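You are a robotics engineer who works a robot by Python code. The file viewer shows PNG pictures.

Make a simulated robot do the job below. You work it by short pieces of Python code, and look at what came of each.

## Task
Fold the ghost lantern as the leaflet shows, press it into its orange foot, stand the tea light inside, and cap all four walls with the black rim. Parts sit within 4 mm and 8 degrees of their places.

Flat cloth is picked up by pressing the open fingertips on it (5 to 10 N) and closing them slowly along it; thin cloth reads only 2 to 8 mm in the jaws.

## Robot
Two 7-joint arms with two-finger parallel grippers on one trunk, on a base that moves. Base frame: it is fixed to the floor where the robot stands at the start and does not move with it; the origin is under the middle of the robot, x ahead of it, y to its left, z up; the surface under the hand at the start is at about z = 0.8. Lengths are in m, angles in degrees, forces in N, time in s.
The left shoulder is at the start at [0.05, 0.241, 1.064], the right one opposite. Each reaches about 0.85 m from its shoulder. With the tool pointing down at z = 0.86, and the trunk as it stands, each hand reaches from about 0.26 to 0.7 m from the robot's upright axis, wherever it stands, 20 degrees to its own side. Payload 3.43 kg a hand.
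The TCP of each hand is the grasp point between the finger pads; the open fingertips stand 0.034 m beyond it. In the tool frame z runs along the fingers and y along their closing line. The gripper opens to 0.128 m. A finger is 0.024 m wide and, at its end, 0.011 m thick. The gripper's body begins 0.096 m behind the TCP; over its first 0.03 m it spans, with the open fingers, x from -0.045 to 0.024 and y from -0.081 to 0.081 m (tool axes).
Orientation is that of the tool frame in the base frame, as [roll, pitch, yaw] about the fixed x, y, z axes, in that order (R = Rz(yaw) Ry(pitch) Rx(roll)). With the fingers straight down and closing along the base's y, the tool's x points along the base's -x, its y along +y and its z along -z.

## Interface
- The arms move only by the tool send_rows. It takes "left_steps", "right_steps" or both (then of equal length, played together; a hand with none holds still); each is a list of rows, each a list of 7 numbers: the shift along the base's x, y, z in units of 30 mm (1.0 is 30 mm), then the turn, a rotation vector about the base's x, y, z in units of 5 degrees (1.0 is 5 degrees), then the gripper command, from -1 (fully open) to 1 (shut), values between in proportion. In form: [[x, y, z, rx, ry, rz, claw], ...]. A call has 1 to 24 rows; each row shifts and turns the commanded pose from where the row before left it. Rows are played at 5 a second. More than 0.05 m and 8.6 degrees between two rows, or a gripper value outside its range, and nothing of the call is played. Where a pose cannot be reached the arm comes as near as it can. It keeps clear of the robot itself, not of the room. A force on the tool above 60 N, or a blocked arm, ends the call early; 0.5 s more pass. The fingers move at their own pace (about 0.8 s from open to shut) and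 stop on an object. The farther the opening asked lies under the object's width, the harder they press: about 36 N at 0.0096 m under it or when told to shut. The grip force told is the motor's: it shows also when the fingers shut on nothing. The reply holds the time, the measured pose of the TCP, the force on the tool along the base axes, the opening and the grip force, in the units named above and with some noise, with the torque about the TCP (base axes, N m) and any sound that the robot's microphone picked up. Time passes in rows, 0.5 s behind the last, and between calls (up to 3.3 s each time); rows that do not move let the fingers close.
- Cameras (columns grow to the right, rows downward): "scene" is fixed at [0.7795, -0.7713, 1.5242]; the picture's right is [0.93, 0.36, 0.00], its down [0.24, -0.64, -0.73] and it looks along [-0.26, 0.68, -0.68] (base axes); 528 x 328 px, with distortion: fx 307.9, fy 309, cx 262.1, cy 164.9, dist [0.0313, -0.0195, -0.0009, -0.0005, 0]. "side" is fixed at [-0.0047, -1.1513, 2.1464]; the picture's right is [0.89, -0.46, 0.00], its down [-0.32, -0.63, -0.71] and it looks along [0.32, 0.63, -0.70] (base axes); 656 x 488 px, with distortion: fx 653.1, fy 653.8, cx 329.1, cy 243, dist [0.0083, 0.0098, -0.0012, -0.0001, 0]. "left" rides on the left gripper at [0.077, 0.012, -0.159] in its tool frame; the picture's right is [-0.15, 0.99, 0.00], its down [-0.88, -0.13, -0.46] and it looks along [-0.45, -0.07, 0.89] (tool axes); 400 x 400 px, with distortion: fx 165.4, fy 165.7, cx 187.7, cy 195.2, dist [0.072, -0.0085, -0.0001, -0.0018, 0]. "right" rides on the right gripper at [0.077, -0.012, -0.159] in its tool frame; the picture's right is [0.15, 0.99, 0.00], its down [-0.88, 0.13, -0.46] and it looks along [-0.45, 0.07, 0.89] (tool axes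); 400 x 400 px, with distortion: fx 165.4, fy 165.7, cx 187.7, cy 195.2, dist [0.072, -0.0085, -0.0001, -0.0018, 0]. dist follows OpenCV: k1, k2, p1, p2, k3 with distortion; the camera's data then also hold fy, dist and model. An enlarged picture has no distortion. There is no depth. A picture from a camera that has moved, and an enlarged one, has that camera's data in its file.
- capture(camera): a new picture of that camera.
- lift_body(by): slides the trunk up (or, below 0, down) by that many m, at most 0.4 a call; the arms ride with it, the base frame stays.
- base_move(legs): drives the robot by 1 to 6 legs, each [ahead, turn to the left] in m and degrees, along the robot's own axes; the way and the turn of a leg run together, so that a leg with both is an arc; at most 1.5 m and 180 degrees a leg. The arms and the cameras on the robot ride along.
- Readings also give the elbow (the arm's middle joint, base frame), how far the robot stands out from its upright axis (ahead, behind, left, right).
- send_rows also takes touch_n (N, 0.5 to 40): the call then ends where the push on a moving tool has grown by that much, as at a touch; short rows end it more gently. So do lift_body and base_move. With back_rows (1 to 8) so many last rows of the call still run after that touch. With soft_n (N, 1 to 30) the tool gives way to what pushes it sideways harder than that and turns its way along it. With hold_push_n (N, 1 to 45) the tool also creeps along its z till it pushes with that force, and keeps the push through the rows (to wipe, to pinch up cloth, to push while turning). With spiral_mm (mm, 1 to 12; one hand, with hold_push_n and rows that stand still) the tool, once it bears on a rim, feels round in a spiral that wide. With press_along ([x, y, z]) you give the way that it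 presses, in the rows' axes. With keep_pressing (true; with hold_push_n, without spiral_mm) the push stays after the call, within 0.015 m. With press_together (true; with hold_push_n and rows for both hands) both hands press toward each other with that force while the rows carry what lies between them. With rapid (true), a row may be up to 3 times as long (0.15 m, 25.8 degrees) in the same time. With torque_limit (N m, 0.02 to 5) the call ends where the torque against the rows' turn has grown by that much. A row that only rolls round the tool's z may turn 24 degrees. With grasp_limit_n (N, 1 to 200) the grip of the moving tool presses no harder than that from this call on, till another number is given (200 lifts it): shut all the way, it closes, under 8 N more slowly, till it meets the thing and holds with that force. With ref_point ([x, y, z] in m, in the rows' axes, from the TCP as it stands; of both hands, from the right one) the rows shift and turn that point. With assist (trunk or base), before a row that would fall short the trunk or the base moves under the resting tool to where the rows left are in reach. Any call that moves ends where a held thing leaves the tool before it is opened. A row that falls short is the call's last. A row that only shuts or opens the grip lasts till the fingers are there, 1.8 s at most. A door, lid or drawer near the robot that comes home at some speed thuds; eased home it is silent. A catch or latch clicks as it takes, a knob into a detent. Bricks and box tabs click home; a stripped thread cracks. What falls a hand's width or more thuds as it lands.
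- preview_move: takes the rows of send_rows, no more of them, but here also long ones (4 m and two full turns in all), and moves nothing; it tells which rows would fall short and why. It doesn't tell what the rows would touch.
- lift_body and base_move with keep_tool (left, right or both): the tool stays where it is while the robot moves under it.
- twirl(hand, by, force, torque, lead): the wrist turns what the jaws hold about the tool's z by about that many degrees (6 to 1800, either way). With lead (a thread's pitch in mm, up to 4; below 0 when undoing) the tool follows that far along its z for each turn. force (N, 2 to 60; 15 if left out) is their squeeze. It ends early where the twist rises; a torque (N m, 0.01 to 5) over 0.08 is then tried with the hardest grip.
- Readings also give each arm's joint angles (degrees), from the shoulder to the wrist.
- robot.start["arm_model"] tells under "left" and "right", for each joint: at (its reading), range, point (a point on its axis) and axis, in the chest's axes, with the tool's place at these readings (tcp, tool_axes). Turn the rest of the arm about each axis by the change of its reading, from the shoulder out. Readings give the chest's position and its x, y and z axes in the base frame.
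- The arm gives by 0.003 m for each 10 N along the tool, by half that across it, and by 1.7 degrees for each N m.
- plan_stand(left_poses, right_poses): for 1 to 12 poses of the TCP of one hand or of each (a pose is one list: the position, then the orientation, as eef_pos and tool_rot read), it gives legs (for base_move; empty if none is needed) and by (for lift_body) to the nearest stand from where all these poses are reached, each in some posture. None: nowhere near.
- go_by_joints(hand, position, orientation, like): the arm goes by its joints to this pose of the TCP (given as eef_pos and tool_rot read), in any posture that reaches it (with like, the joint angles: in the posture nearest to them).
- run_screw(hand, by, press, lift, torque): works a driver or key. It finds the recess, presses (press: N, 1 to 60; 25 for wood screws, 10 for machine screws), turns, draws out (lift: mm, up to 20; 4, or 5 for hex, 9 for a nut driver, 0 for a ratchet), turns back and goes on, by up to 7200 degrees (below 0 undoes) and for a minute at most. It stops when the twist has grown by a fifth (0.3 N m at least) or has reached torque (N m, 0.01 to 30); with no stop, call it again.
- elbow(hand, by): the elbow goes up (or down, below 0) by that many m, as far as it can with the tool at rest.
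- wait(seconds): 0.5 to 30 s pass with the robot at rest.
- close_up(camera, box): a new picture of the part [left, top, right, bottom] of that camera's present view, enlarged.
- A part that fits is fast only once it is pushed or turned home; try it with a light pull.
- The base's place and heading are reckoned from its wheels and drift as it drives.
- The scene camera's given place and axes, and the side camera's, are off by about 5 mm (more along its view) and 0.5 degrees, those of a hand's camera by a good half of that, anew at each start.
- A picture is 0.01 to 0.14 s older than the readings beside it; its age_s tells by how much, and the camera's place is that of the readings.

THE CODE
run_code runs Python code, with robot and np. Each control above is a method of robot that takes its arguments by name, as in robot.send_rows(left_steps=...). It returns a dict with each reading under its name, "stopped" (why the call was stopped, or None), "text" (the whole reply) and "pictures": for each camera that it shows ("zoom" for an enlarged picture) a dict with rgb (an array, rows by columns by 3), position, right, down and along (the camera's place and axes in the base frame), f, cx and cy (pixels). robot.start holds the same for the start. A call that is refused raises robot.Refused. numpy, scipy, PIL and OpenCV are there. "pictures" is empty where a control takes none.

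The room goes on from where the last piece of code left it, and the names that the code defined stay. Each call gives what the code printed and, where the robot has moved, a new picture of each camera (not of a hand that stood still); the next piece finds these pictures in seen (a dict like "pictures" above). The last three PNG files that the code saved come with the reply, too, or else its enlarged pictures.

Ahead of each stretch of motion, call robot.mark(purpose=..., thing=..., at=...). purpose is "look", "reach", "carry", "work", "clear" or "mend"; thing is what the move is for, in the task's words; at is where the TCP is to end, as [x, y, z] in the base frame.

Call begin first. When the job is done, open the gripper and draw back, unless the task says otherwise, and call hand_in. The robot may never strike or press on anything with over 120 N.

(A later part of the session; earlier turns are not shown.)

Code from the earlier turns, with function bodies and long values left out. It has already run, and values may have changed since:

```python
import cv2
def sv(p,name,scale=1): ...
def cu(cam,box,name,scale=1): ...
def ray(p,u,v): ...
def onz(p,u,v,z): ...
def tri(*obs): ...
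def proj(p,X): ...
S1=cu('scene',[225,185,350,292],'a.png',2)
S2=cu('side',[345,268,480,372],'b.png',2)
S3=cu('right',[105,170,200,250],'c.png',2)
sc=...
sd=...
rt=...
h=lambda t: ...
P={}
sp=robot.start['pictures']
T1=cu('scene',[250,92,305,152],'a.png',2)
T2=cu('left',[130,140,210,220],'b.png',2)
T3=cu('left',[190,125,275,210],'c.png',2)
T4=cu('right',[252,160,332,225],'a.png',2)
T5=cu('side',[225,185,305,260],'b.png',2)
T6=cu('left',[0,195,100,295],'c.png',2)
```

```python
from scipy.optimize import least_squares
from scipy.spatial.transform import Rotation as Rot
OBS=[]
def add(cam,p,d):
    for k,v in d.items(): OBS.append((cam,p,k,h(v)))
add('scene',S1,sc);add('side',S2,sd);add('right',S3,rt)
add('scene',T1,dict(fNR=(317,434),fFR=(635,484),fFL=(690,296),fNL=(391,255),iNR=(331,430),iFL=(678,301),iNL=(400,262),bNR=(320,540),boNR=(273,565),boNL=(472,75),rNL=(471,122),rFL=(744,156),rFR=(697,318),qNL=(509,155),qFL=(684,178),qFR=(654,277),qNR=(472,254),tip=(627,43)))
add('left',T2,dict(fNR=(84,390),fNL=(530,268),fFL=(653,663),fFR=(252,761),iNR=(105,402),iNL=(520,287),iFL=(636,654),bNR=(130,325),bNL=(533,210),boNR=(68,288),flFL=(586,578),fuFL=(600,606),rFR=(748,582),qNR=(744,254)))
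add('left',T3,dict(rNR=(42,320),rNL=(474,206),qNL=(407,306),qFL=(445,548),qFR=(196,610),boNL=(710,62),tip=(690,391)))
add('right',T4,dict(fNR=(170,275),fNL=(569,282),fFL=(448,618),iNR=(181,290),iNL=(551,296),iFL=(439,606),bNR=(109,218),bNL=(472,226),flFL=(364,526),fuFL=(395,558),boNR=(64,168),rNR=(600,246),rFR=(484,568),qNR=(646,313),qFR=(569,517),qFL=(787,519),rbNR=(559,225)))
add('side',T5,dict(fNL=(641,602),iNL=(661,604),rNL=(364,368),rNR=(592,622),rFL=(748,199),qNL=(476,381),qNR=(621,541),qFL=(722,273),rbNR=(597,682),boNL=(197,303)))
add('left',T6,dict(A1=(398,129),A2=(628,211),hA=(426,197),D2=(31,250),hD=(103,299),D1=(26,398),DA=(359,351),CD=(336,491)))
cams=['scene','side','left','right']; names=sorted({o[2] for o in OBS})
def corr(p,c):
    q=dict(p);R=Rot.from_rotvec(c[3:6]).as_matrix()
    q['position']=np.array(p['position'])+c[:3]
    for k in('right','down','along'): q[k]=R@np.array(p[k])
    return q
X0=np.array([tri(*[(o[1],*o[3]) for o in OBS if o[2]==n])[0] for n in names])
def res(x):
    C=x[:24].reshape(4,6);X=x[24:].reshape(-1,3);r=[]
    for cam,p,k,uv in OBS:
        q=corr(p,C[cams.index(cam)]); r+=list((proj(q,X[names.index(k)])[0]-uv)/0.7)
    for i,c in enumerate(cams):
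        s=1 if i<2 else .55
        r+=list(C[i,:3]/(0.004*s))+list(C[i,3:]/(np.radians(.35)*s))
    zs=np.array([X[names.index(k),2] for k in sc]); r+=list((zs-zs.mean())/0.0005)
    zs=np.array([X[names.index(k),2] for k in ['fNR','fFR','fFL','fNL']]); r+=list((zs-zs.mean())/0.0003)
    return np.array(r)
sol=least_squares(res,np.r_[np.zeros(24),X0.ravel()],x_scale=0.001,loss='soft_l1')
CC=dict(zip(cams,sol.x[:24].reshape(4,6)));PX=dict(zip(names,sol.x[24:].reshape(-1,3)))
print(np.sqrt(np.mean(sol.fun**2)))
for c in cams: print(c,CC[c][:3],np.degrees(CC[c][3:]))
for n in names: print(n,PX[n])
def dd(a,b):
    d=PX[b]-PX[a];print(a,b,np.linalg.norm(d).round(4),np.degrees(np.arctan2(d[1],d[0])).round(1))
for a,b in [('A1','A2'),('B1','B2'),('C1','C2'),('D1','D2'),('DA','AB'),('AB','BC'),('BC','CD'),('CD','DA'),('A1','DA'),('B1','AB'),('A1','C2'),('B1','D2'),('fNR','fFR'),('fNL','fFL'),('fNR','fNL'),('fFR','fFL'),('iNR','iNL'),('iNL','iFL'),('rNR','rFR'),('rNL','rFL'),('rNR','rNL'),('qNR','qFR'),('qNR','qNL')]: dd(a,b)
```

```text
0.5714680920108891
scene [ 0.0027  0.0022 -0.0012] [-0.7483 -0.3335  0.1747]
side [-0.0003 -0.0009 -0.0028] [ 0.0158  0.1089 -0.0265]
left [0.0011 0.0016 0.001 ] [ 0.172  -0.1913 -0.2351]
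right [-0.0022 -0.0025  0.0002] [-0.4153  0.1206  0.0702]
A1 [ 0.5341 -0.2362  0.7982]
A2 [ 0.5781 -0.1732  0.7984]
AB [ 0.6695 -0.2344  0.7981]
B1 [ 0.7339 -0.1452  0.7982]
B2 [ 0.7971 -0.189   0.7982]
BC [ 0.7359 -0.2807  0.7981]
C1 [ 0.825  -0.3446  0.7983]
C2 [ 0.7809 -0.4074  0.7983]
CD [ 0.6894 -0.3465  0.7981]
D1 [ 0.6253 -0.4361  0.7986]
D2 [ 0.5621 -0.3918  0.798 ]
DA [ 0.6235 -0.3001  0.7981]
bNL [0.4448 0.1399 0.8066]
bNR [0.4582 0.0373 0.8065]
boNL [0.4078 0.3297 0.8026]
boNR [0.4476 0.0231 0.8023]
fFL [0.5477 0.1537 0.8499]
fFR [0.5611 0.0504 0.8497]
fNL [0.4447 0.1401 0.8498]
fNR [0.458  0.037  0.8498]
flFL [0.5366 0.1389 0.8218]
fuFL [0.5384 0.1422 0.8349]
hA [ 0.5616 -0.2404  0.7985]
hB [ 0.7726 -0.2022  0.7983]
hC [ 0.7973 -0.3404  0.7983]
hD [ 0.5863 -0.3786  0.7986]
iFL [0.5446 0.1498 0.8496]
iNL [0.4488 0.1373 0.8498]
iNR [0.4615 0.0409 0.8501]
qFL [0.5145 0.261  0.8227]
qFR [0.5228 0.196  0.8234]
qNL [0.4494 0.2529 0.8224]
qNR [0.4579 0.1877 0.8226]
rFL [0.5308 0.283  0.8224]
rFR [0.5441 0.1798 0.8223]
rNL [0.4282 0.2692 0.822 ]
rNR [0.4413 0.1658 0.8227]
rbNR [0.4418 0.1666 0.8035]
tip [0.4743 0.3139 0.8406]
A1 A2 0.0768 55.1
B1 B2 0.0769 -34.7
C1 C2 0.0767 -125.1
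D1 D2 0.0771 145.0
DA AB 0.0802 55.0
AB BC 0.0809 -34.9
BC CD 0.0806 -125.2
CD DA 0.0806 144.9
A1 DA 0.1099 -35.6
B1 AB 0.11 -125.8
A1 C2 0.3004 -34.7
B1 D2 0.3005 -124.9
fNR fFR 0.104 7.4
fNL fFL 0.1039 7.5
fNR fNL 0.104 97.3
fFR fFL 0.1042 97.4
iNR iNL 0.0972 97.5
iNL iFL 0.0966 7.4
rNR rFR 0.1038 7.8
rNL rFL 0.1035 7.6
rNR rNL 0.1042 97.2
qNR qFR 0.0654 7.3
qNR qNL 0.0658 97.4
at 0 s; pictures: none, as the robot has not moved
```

```python
FC=np.mean([PX[k] for k in['fNR','fFR','fFL','fNL']],0); FA=np.radians(7.4)
ex=np.array([np.cos(FA),np.sin(FA),0]);ey=np.array([-np.sin(FA),np.cos(FA),0]);ez=np.array([0,0,1.])
print(FC)
t1,t2,t4=corr(T1,CC['scene']),corr(T2,CC['left']),corr(T4,CC['right'])
def fitsq(obs):
    def f(x): return np.concatenate([proj(p,[FC[0],FC[1],x[1]]+x[0]*(sx*ex+sy*ey))[0]-h(uv) for p,sx,sy,uv in obs])
    s=least_squares(f,[0.042,0.82]);return s.x,s.fun
print('throat',fitsq([(t2,1,-1,(291,681)),(t2,1,1,(600,606)),(t4,1,1,(395,558)),(t1,-1,1,(413,314))]))
print('floor',fitsq([(t2,1,-1,(297,648)),(t2,1,1,(586,578)),(t4,1,1,(364,526)),(t1,-1,1,(413,358))]))
sc0=corr(sp['scene'],CC['scene']);sd0=corr(sp['side'],CC['side'])
print('leaflet bottom R',tri((sc0,315,161),(sd0,356,245)),'top R',tri((sc0,380,101),(sd0,402.5,155)),'top L',tri((sc0,376.5,41),(sd0,317,88)),onz(sc0,325.5,96,0.797))
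for uv in [(178,254),(385,297),(256,89)]: print('tab',onz(sc0,*uv,0.796))
a=cu('scene',[165,50,235,130],'a.png',2)
b=cu('left',[222,150,282,210],'b.png',2)
c=cu('side',[205,95,295,205],'c.png',2)
```

```text
[0.5029 0.0953 0.8498]
throat (array([0.0414, 0.8341]), array([-2.3232,  1.3476, -0.8563, -0.2355, -1.6737, -0.5146,  0.3548, -0.1183]))
floor (array([0.0398, 0.8192]), array([ 0.7767, -0.3918,  1.798 , -2.2443, -1.2879,  0.335 ,  1.8682, -2.9237]))
leaflet bottom R (array([0.6757, 0.0095, 0.8051]), [0.0006716639821248765, 0.0006716639821251211]) top R (array([0.8214, 0.0277, 1.064 ]), [0.001321246365902844, 0.0013212463659029782]) top L (array([0.7674, 0.4413, 1.0614]), [0.0014242490255593806, 0.0014242490255592013]) [0.6155 0.4441 0.797 ]
tab [ 0.4265 -0.4547  0.796 ]
tab [ 0.9405 -0.3757  0.796 ]
tab [0.3064 0.3908 0.796 ]
at 0 s; pictures: a.png, b.png, c.png
```

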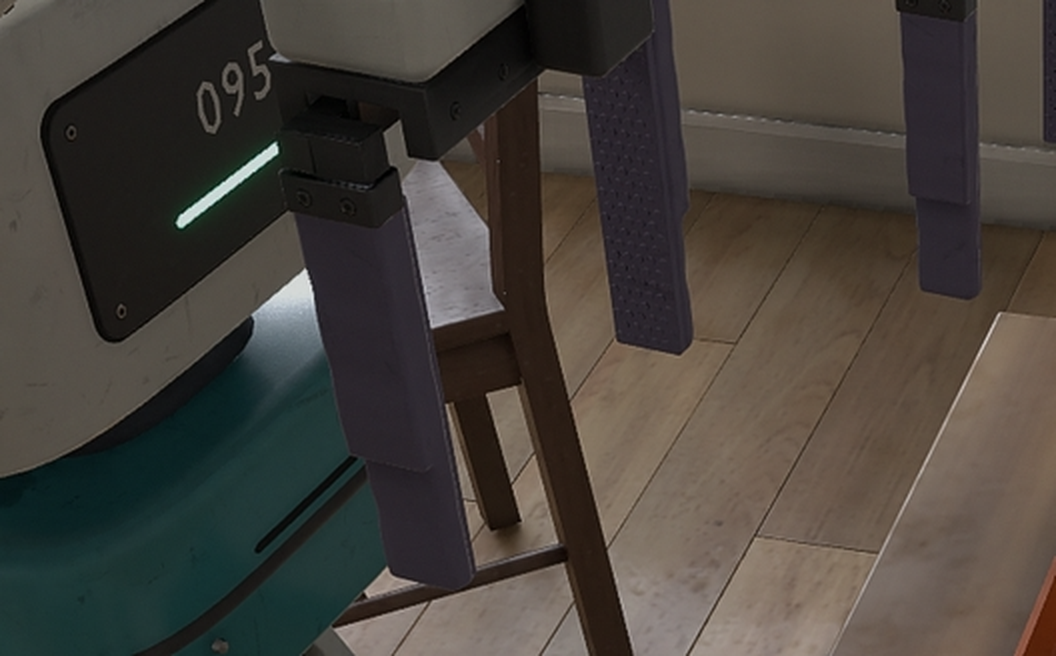

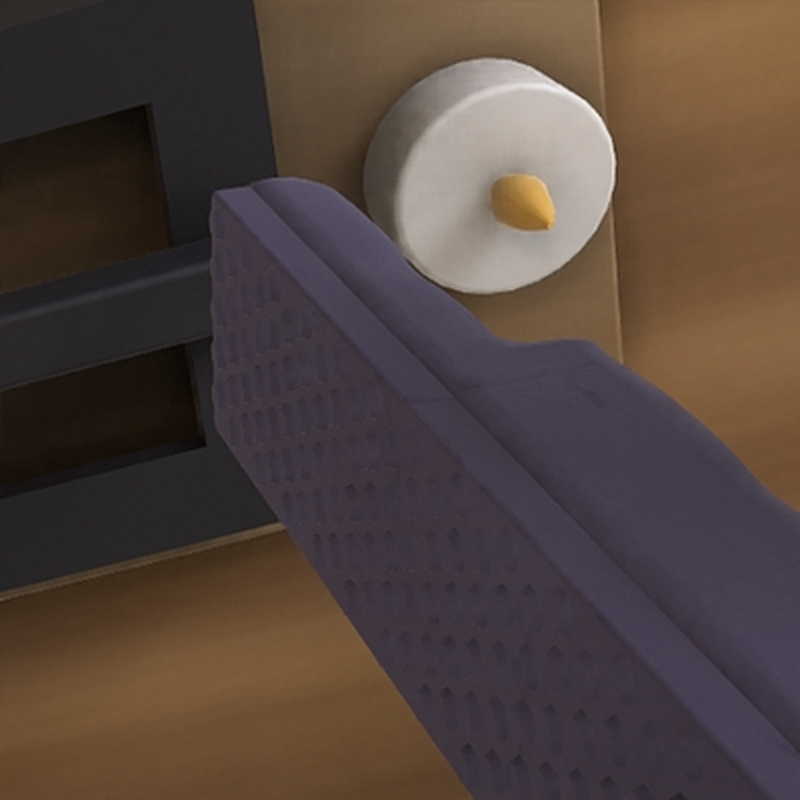

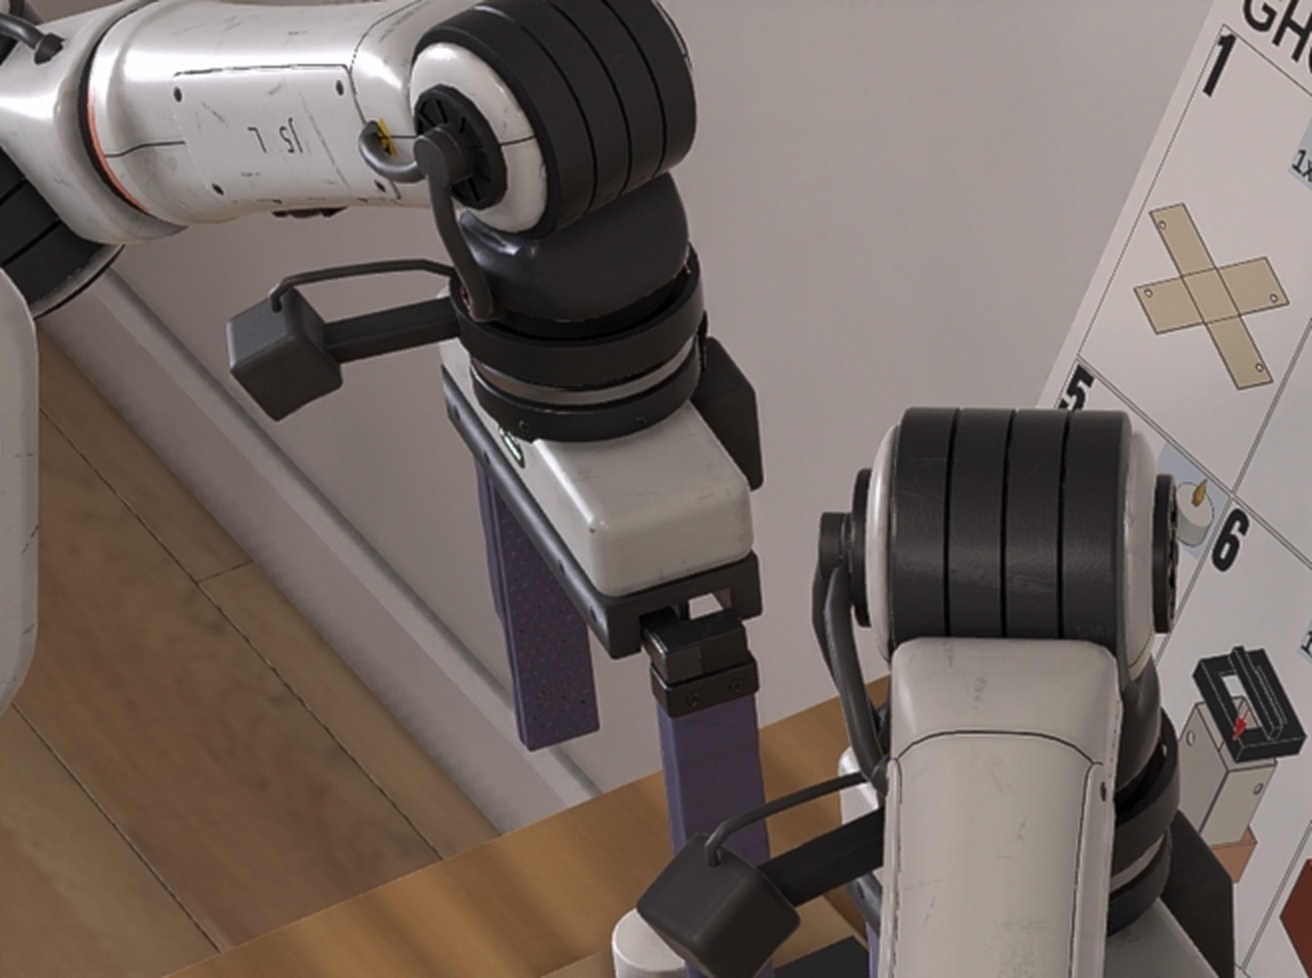

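```python
from scipy.spatial.transform import Slerp
from scipy.interpolate import CubicSpline, PchipInterpolator
ST=dict(robot.start)
GR={'left':-1.,'right':-1.}
def G(w): return float(np.clip(1-2*w/0.128,-1,1))
def pose(hd,s=None):
    s=s or ST
    return np.array(s[hd+'_eef_pos'],float),Rot.from_euler('xyz',s[hd+'_tool_rot'],degrees=True)
def down(yaw): return Rot.from_euler('xyz',[180,0,yaw],degrees=True)
def rows_of(ps,Rs,gs):
    return [list(map(float,np.r_[(ps[i]-ps[i-1])/0.03,(Rs[i]*Rs[i-1].inv()).as_rotvec(degrees=True)/5,np.clip(gs[i],-1,1)])) for i in range(1,len(ps))]
def path(hd,wps,v=0.03,w=6.5,n=None,start=None,ease=True):
    p0,R0=start[:2] if start else pose(hd); g0=start[2] if start else GR[hd]
    Ps=[p0];Rs=[R0];gs=[g0]
    for p,R,g in wps:
        Ps.append(np.array(p,float));Rs.append(R if R is not None else Rs[-1]);gs.append(g if g is not None else gs[-1])
    t=[0]
    for i in range(1,len(Ps)): t.append(t[-1]+max(np.linalg.norm(Ps[i]-Ps[i-1])/v,np.degrees((Rs[i]*Rs[i-1].inv()).magnitude())/w,0.2))
    t=np.array(t)
    if n is None: n=int(np.ceil(t[-1]))+(2 if ease and t[-1]>1.5 else 0)
    wt=np.ones(n)
    if ease and n>=4: wt[0]=wt[-1]=.35; wt[1]=wt[-2]=.75
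    s=np.clip(np.r_[0,np.cumsum(wt)]/wt.sum()*t[-1],0,t[-1])
    pp=PchipInterpolator(t,np.array(Ps))(s); RR=Slerp(t,Rot.concatenate(Rs))(s); gg=np.interp(s,t,gs)
    return rows_of(pp,RR,gg)
def rep(r,hds=('left','right')):
    print('t',r['time_s'],'stopped',r['stopped'])
    for hd in hds: print(hd,r[hd+'_eef_pos'],r[hd+'_tool_rot'],'F',r[hd+'_contact_force'],'T',r[hd+'_wrist_torque'],'open',r[hd+'_opening'],'ff',r[hd+'_finger_force'],'q',r[hd+'_joint angles'])
    known=('time_s','left_','right_','trunk travel','robot x','stands out','chest ')
    ex_=[l for l in r['text'].split('\n') if not l.startswith(known) or 'mean' in l]
    if ex_: print('  |',' | '.join(ex_))
def send(left=None,right=None,**kw):
    global ST
    a={}
    if left: a['left_steps']=left
    if right: a['right_steps']=right
    r=robot.send_rows(**a,**kw); ST=r
    if left: GR['left']=left[-1][6]
    if right: GR['right']=right[-1][6]
    rep(r,[k[:-6] for k in a]); return r
def U(deg): return np.array([np.cos(np.radians(deg)),np.sin(np.radians(deg)),0])
SC=np.mean([PX[k] for k in['A1','A2','B1','B2','C1','C2','D1','D2']],0); SA=145.15
pin=SC+0.068*U(SA); print(SC,pin)
rows=path('right',[([pin[0]-0.02,pin[1]+0.005,0.93],down(SA),G(0.104)),([pin[0],pin[1],0.865],down(SA),G(0.104))])
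print(len(rows),np.round(rows,2))
pv=robot.preview_move(right_steps=rows+[[0,0,-1.2,0,0,0,0]]);print(pv['text'])
```

```text
[ 0.6796 -0.2904  0.7983] [ 0.6238 -0.2516  0.7983]
14 [[ 0.36 -0.1  -0.15  0.   -0.   -0.25 -0.99]
 [ 0.74 -0.2  -0.35  0.   -0.   -0.53 -0.96]
 [ 0.92 -0.25 -0.52  0.   -0.   -0.7  -0.92]
 [ 0.85 -0.23 -0.57  0.   -0.   -0.7  -0.88]
 [ 0.79 -0.21 -0.62  0.   -0.   -0.7  -0.84]
 [ 0.72 -0.19 -0.66  0.   -0.   -0.7  -0.81]
 [ 0.65 -0.17 -0.7   0.   -0.   -0.7  -0.77]
 [ 0.59 -0.15 -0.73  0.   -0.   -0.7  -0.73]
 [ 0.52 -0.14 -0.75  0.   -0.   -0.7  -0.69]
 [ 0.46 -0.12 -0.77  0.   -0.   -0.7  -0.65]
 [ 0.39 -0.1  -0.8   0.   -0.   -0.54 -0.62]
 [ 0.32 -0.08 -0.9   0.    0.    0.   -0.62]
 [ 0.19 -0.05 -0.73  0.    0.    0.   -0.62]
 [ 0.08 -0.02 -0.34  0.    0.    0.   -0.62]]
every row is in reach
at 0 s; pictures: scene, side
```

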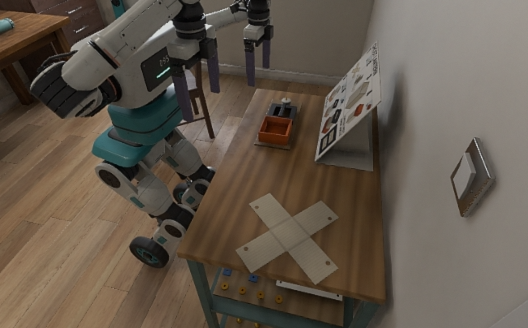

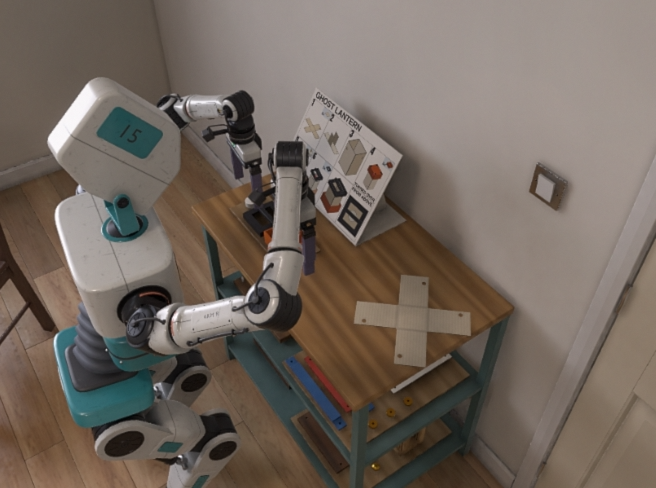

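```python
robot.mark(purpose='reach',thing='ghost lantern sheet',at=[float(pin[0]),float(pin[1]),0.83])
rr=path('right',[([pin[0]-0.02,pin[1]+0.005,0.92],down(SA),G(0.10)),([pin[0],pin[1],0.852],down(SA),G(0.10))])
ll=path('left',[([0.47,0.29,0.99],down(187.4),G(0.004))],n=len(rr))
print(robot.preview_move(left_steps=ll,right_steps=rr)['text'])
r=send(left=ll,right=rr)
print(r['text'])
A1=cu('right',[90,60,330,300],'a.png',2.5)
A2=cu('scene',[240,180,320,250],'b.png',2)
A3=cu('side',[345,268,480,372],'c.png',2)
```

```text
every row is in reach
t 4.0 stopped None
left [0.4712, 0.289, 0.9903] [179.8, -0.1, -172.7] F [0.0, -0.6, -0.3] T [0.01, 0.01, -0.01] open 0.0088 ff 0.0 q [112.3, 51.0, -91.6, 91.7, -75.2, 105.4, -130.3]
right [0.623, -0.2512, 0.8506] [179.8, 0.1, 145.4] F [-0.2, 0.8, -0.6] T [0.0, 0.01, 0.01] open 0.101 ff 0.0 q [100.9, 23.2, -111.7, 48.1, -70.9, 83.9, -123.5]
  | left joints allow a turn about the tool's z of: [40.0, -310.0] | right joints allow a turn about the tool's z of: [300.0, -50.0]
time_s: 4.0
left_eef_pos: [0.4712, 0.289, 0.9903]
left_tool_rot: [179.8, -0.1, -172.7]
left_contact_force: [0.0, -0.6, -0.3]
left_wrist_torque: [0.01, 0.01, -0.01]
left_opening: 0.0088
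left_finger_force: 0.0
left_joint angles: [112.3, 51.0, -91.6, 91.7, -75.2, 105.4, -130.3]
left_elbow: [0.2453, 0.4702, 1.1444]
right_eef_pos: [0.623, -0.2512, 0.8506]
right_tool_rot: [179.8, 0.1, 145.4]
right_contact_force: [-0.2, 0.8, -0.6]
right_wrist_torque: [0.0, 0.01, 0.01]
right_opening: 0.101
right_finger_force: 0.0
right_joint angles: [100.9, 23.2, -111.7, 48.1, -70.9, 83.9, -123.5]
right_elbow: [0.3363, -0.3472, 1.1119]
left joints allow a turn about the tool's z of: [40.0, -310.0]
right joints allow a turn about the tool's z of: [300.0, -50.0]
trunk travel left (down, up): [-0.235, 0.166]
robot x, y, heading: [-0.0001, -0.0005, -0.1]
stands out: [0.68, 0.28, 0.532, 0.415]
chest position: [0.0007, 0.0002, 1.0629]
chest axes: [[1.0, 0.0, 0.0], [0.0, 1.0, 0.0], [0.0, 0.0, 1.0]]
at 4 s; pictures: scene, right, left, side, a.png, b.png, c.png
```

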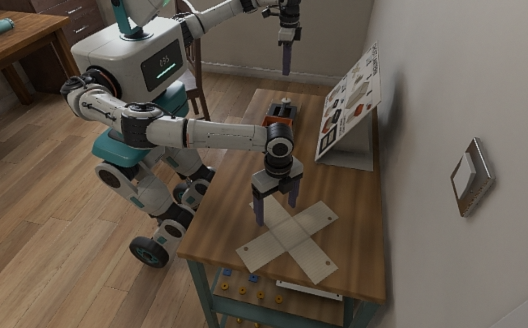

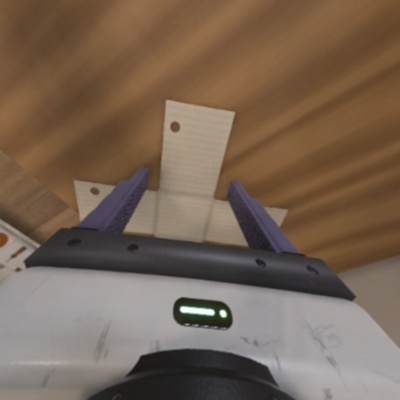

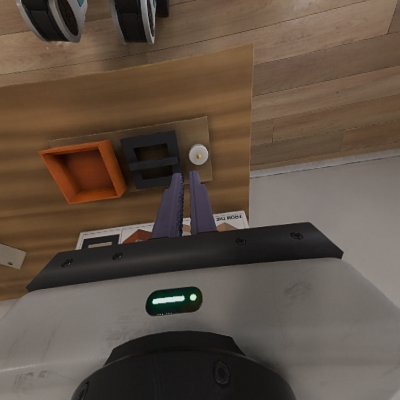

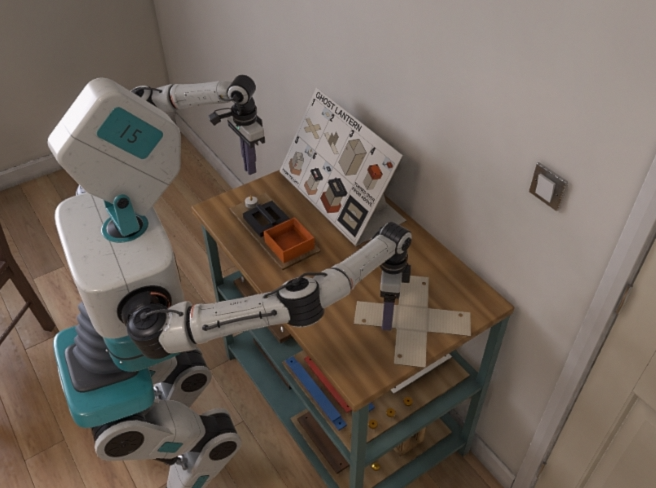

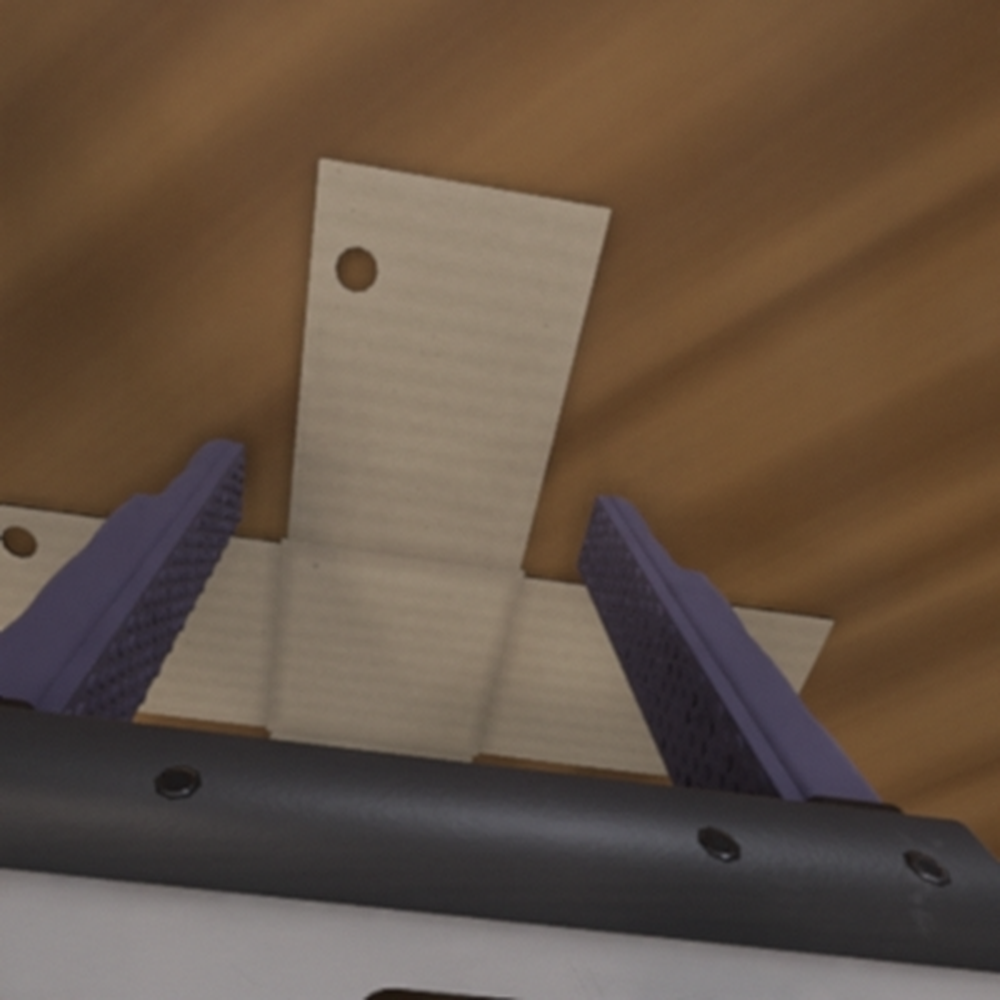

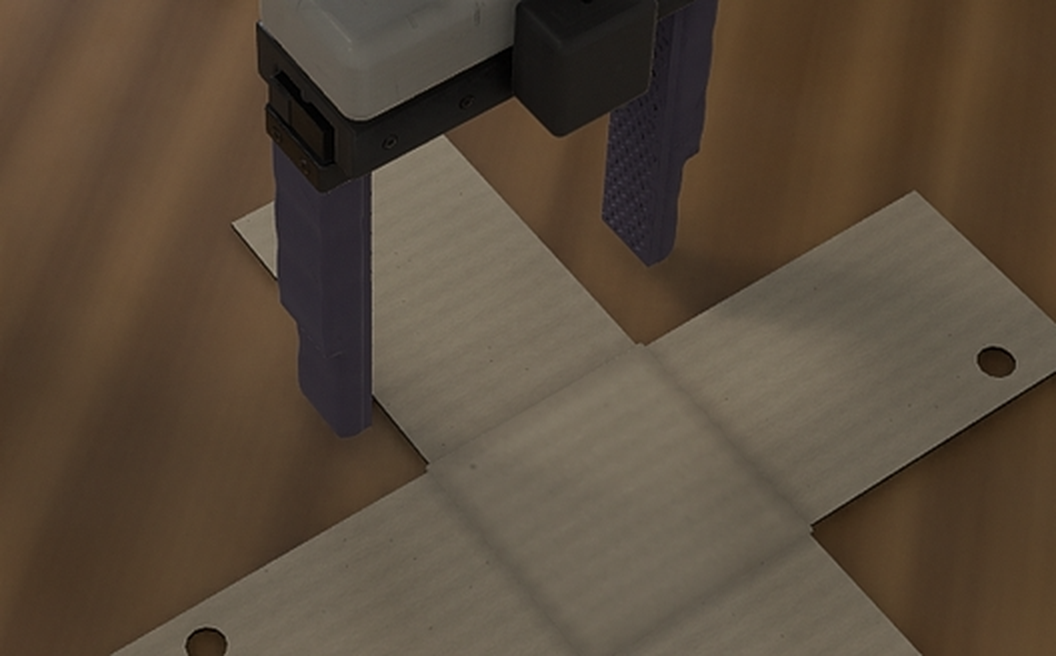

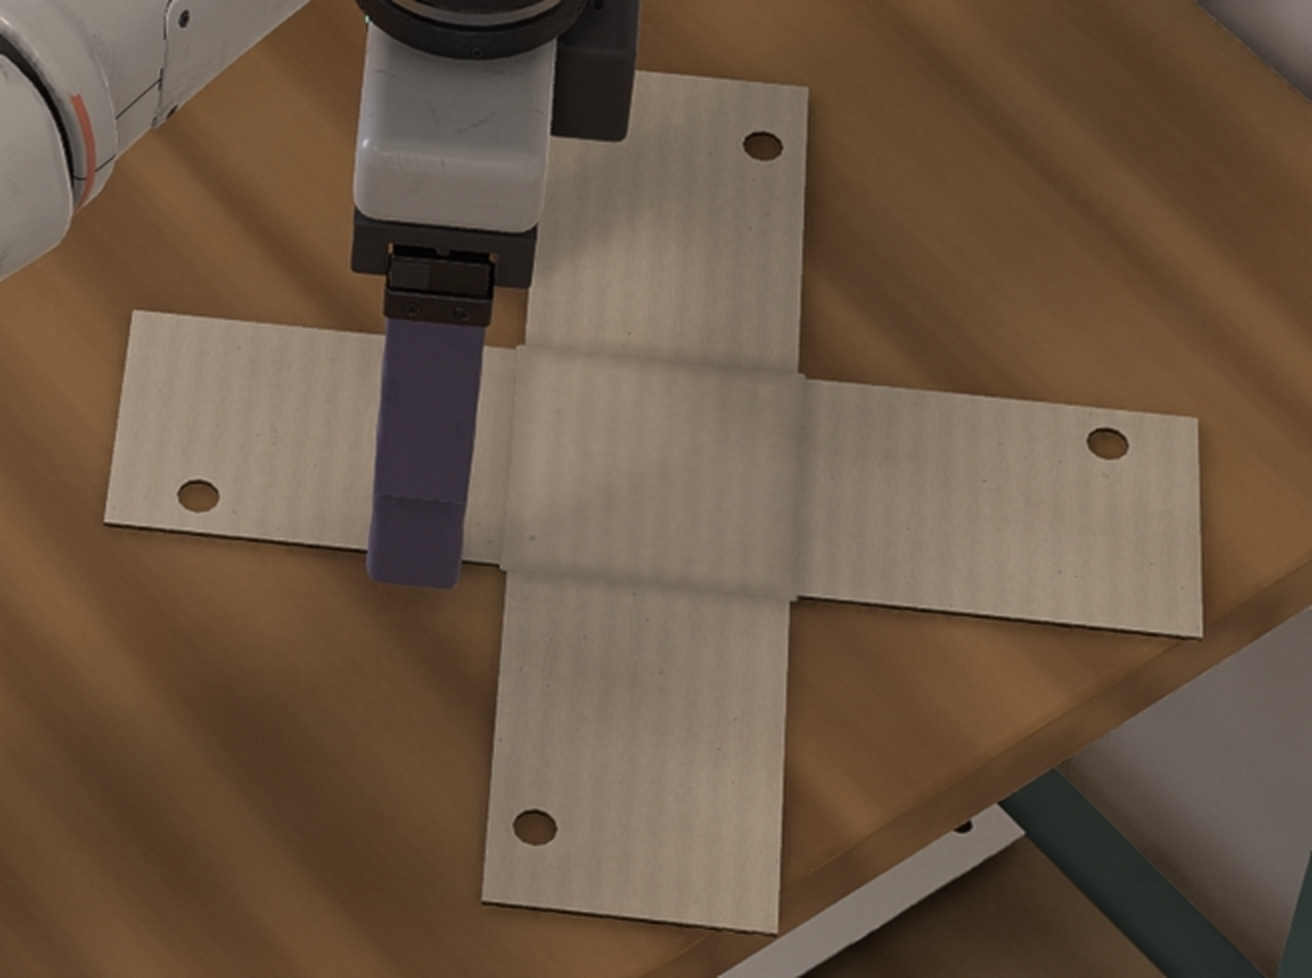

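```python
robot.mark(purpose='reach',thing='ghost lantern sheet',at=[float(pin[0]),float(pin[1]),0.83])
g=GR['right']
r=send(right=[[0,0,-0.005/0.03,0,0,0,g]]*3+[[0,0,-0.0015/0.03,0,0,0,g]]*8,touch_n=3)
L=cu('side',[275,80,415,250],'a.png',2)
A2=cu('scene',[245,190,305,235],'b.png',2)
A1=cu('right',[110,110,290,260],'c.png',2.5)
```

```text
t 5.9 stopped stopped in row 7 (right hand): the force on the tool changed by as much as was asked; the commanded pose now lies on the row's line, as far along as the tool got
right [0.623, -0.2536, 0.8348] [179.8, 0.1, 145.4] F [-0.2, 0.1, 1.0] T [-0.03, 0.02, 0.01] open 0.101 ff 0.0 q [99.3, 23.3, -111.8, 48.1, -71.4, 82.4, -123.5]
  | right joints allow a turn about the tool's z of: [300.0, -50.0] | stopped in row 7 (right hand): the force on the tool changed by as much as was asked; the commanded pose now lies on the row's line, as far along as the tool got
at 6 s; pictures: scene, right, left, side, a.png, b.png, c.png
```

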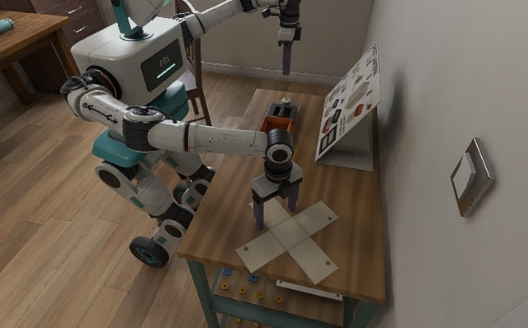

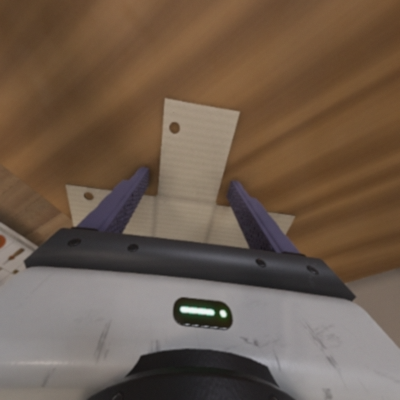

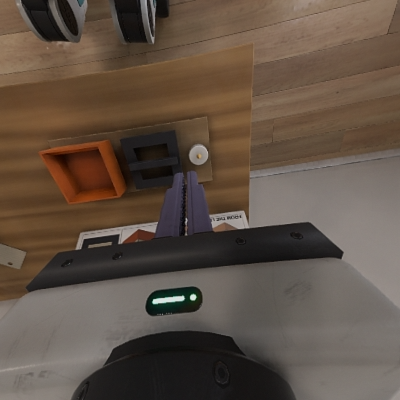

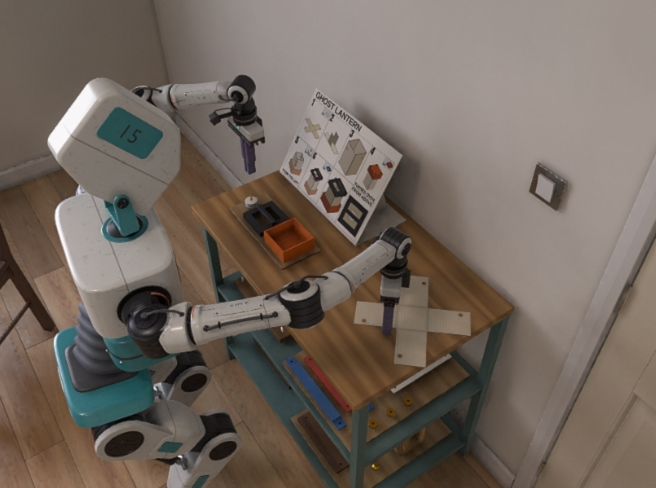

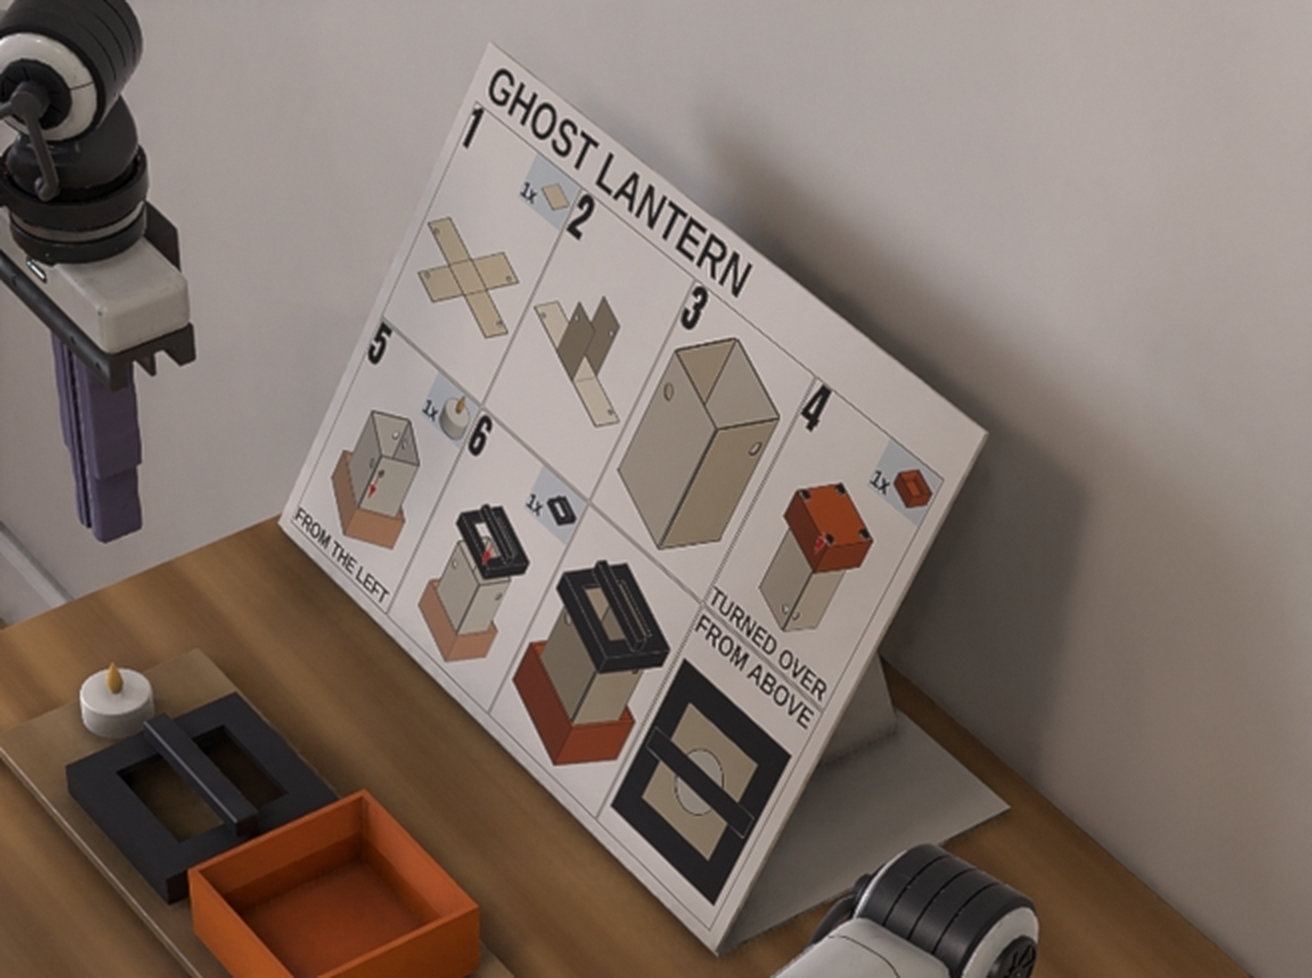

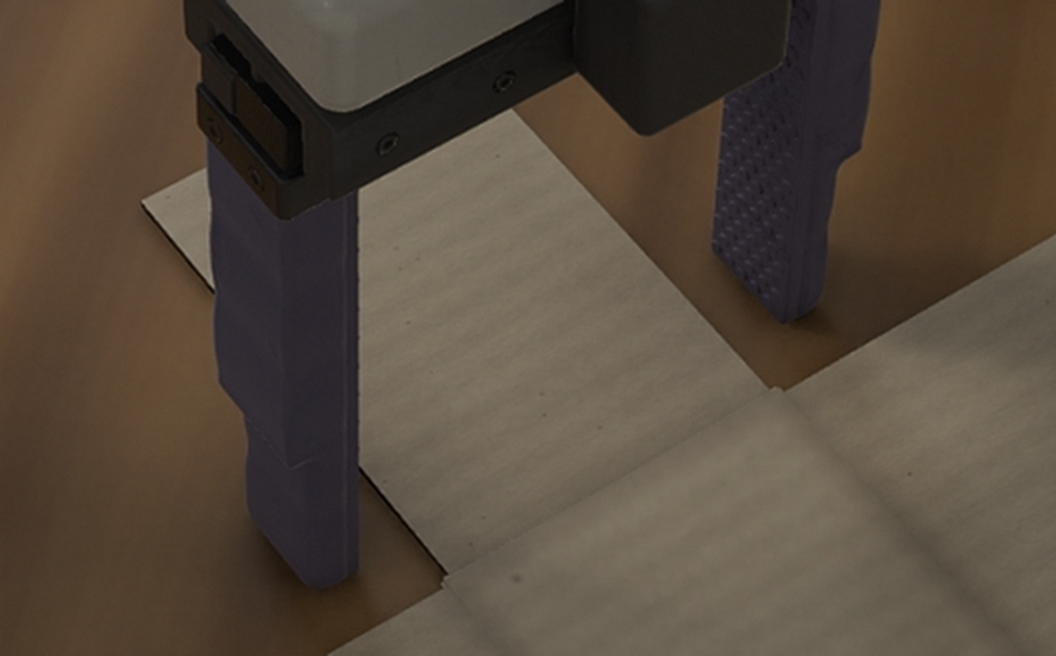

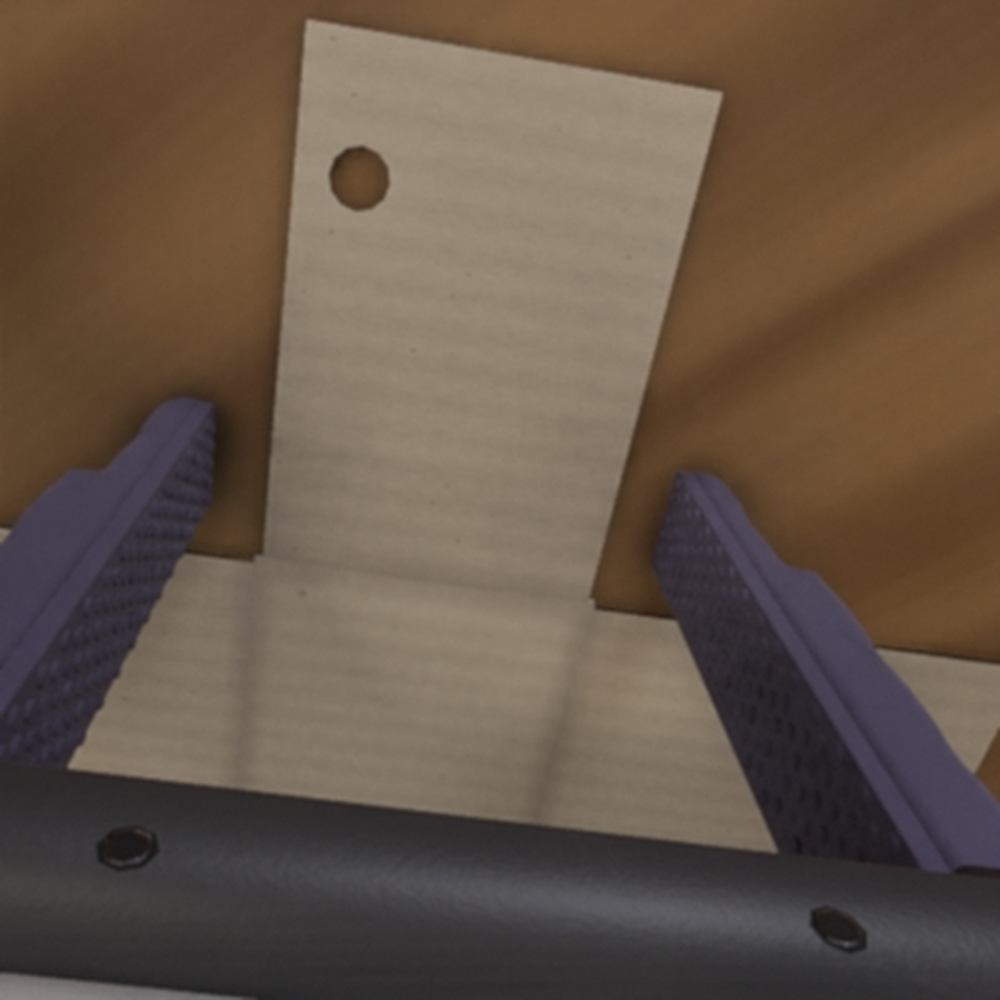

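```python
robot.mark(purpose='reach',thing='ghost lantern sheet',at=[float(pin[0]),float(pin[1]),0.833])
g=GR['right']
r=send(right=[[0,0,-0.0008/0.03,0,0,0,g]]+[[0,0,0,0,0,0,1]]*3,grasp_limit_n=12)
A2=cu('scene',[245,190,305,235],'b.png',2)
A1=cu('right',[110,110,290,260],'c.png',2.5)
c=robot.capture(camera='right');print(c.keys(),c['text'])
for i in range(4): print(robot.capture(camera='right')['pictures']['right']['position'])
```

```text
t 8.6 stopped None
right [0.6229, -0.2532, 0.8347] [180.0, 0.1, 145.1] F [-0.2, 1.0, 3.5] T [-0.02, 0.03, 0.0] open 0.0762 ff 10.3 q [99.2, 23.2, -111.8, 48.0, -71.4, 82.5, -123.2]
  | left_mean force: [-0.02, -0.05, -0.24] | right_mean force: [-0.24, 0.55, 2.7] | right joints allow a turn about the tool's z of: [300.0, -50.0]
dict_keys(['stopped', 'text', 'taken', 'pictures']) taken
[ 0.5555 -0.218   0.9933]
[ 0.5555 -0.218   0.9933]
[ 0.5555 -0.218   0.9933]
[ 0.5555 -0.218   0.9933]
at 9 s; pictures: scene, right, side, b.png, c.png
```

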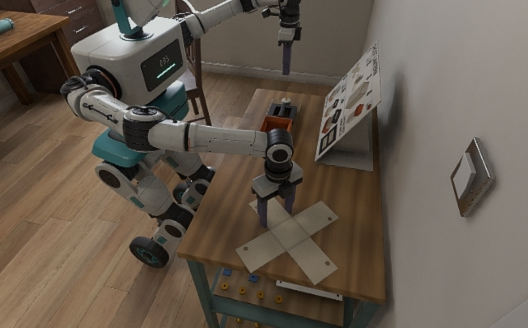

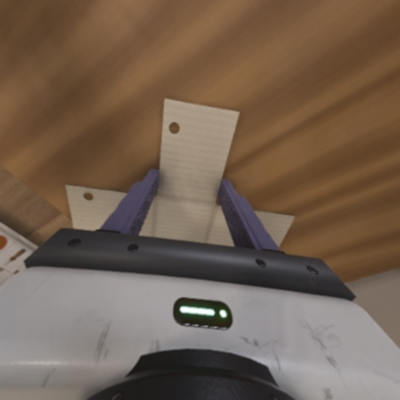

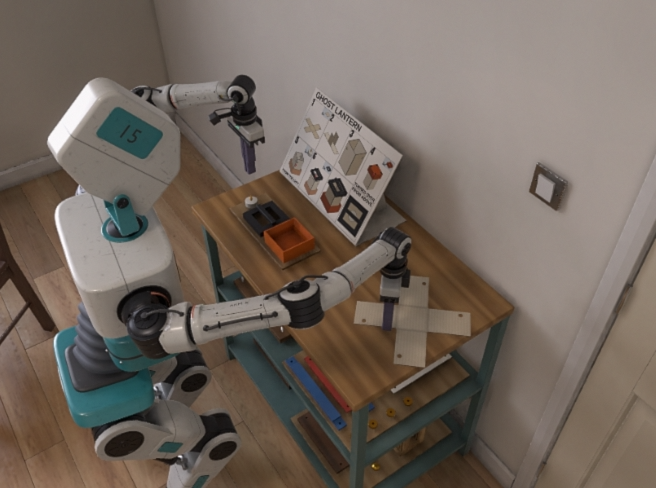

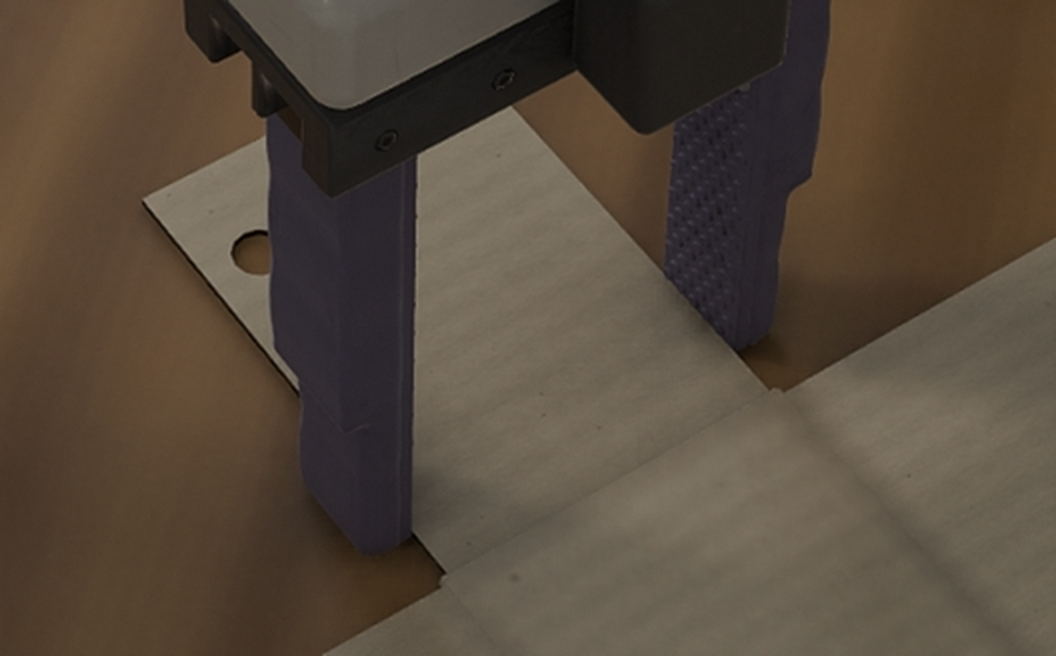

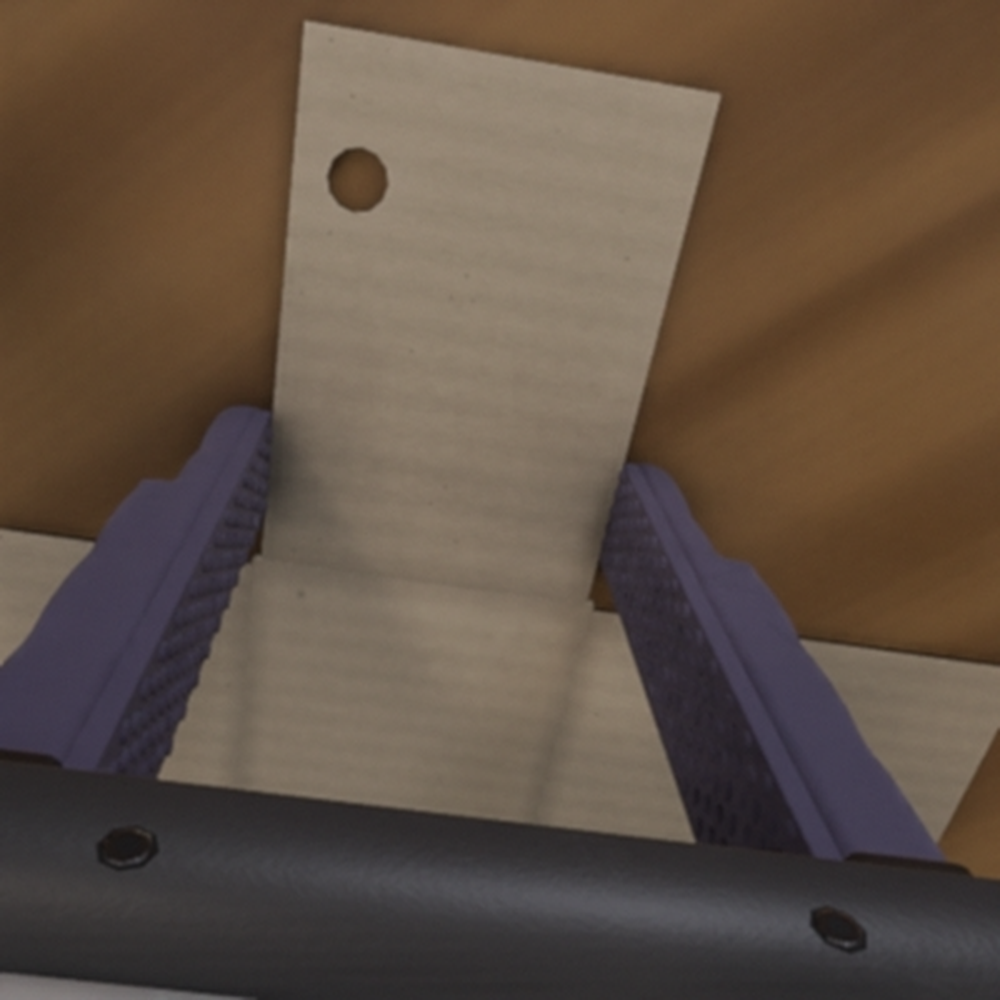

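```python
PL=FC-0.068*ex
robot.mark(purpose='carry',thing='ghost lantern sheet',at=[float(PL[0]),float(PL[1]),0.888])
p,R=pose('right')
r=send(right=path('right',[(p+[-0.002,0.003,0.015],R,1),(p+[-0.012,0.02,0.04],R,1)],n=7))
A2=cu('scene',[225,175,350,292],'a.png',2)
A3=cu('side',[335,255,480,372],'b.png',2)
A1=cu('right',[110,110,290,260],'c.png',2.5)
```

```text
t 10.7 stopped stopped in row 7 (right hand): the held thing left the tool; the commanded pose is now the measured one
right [0.6104, -0.2319, 0.8735] [180.0, 0.1, 145.0] F [-0.3, 0.6, 0.0] T [-0.03, 0.0, 0.0] open 0.0699 ff 0.0 q [103.7, 24.0, -110.7, 53.7, -71.1, 85.6, -118.3]
  | right joints allow a turn about the tool's z of: [300.0, -50.0] | stopped in row 7 (right hand): the held thing left the tool; the commanded pose is now the measured one
at 12 s; pictures: scene, right, side, a.png, b.png, c.png
```

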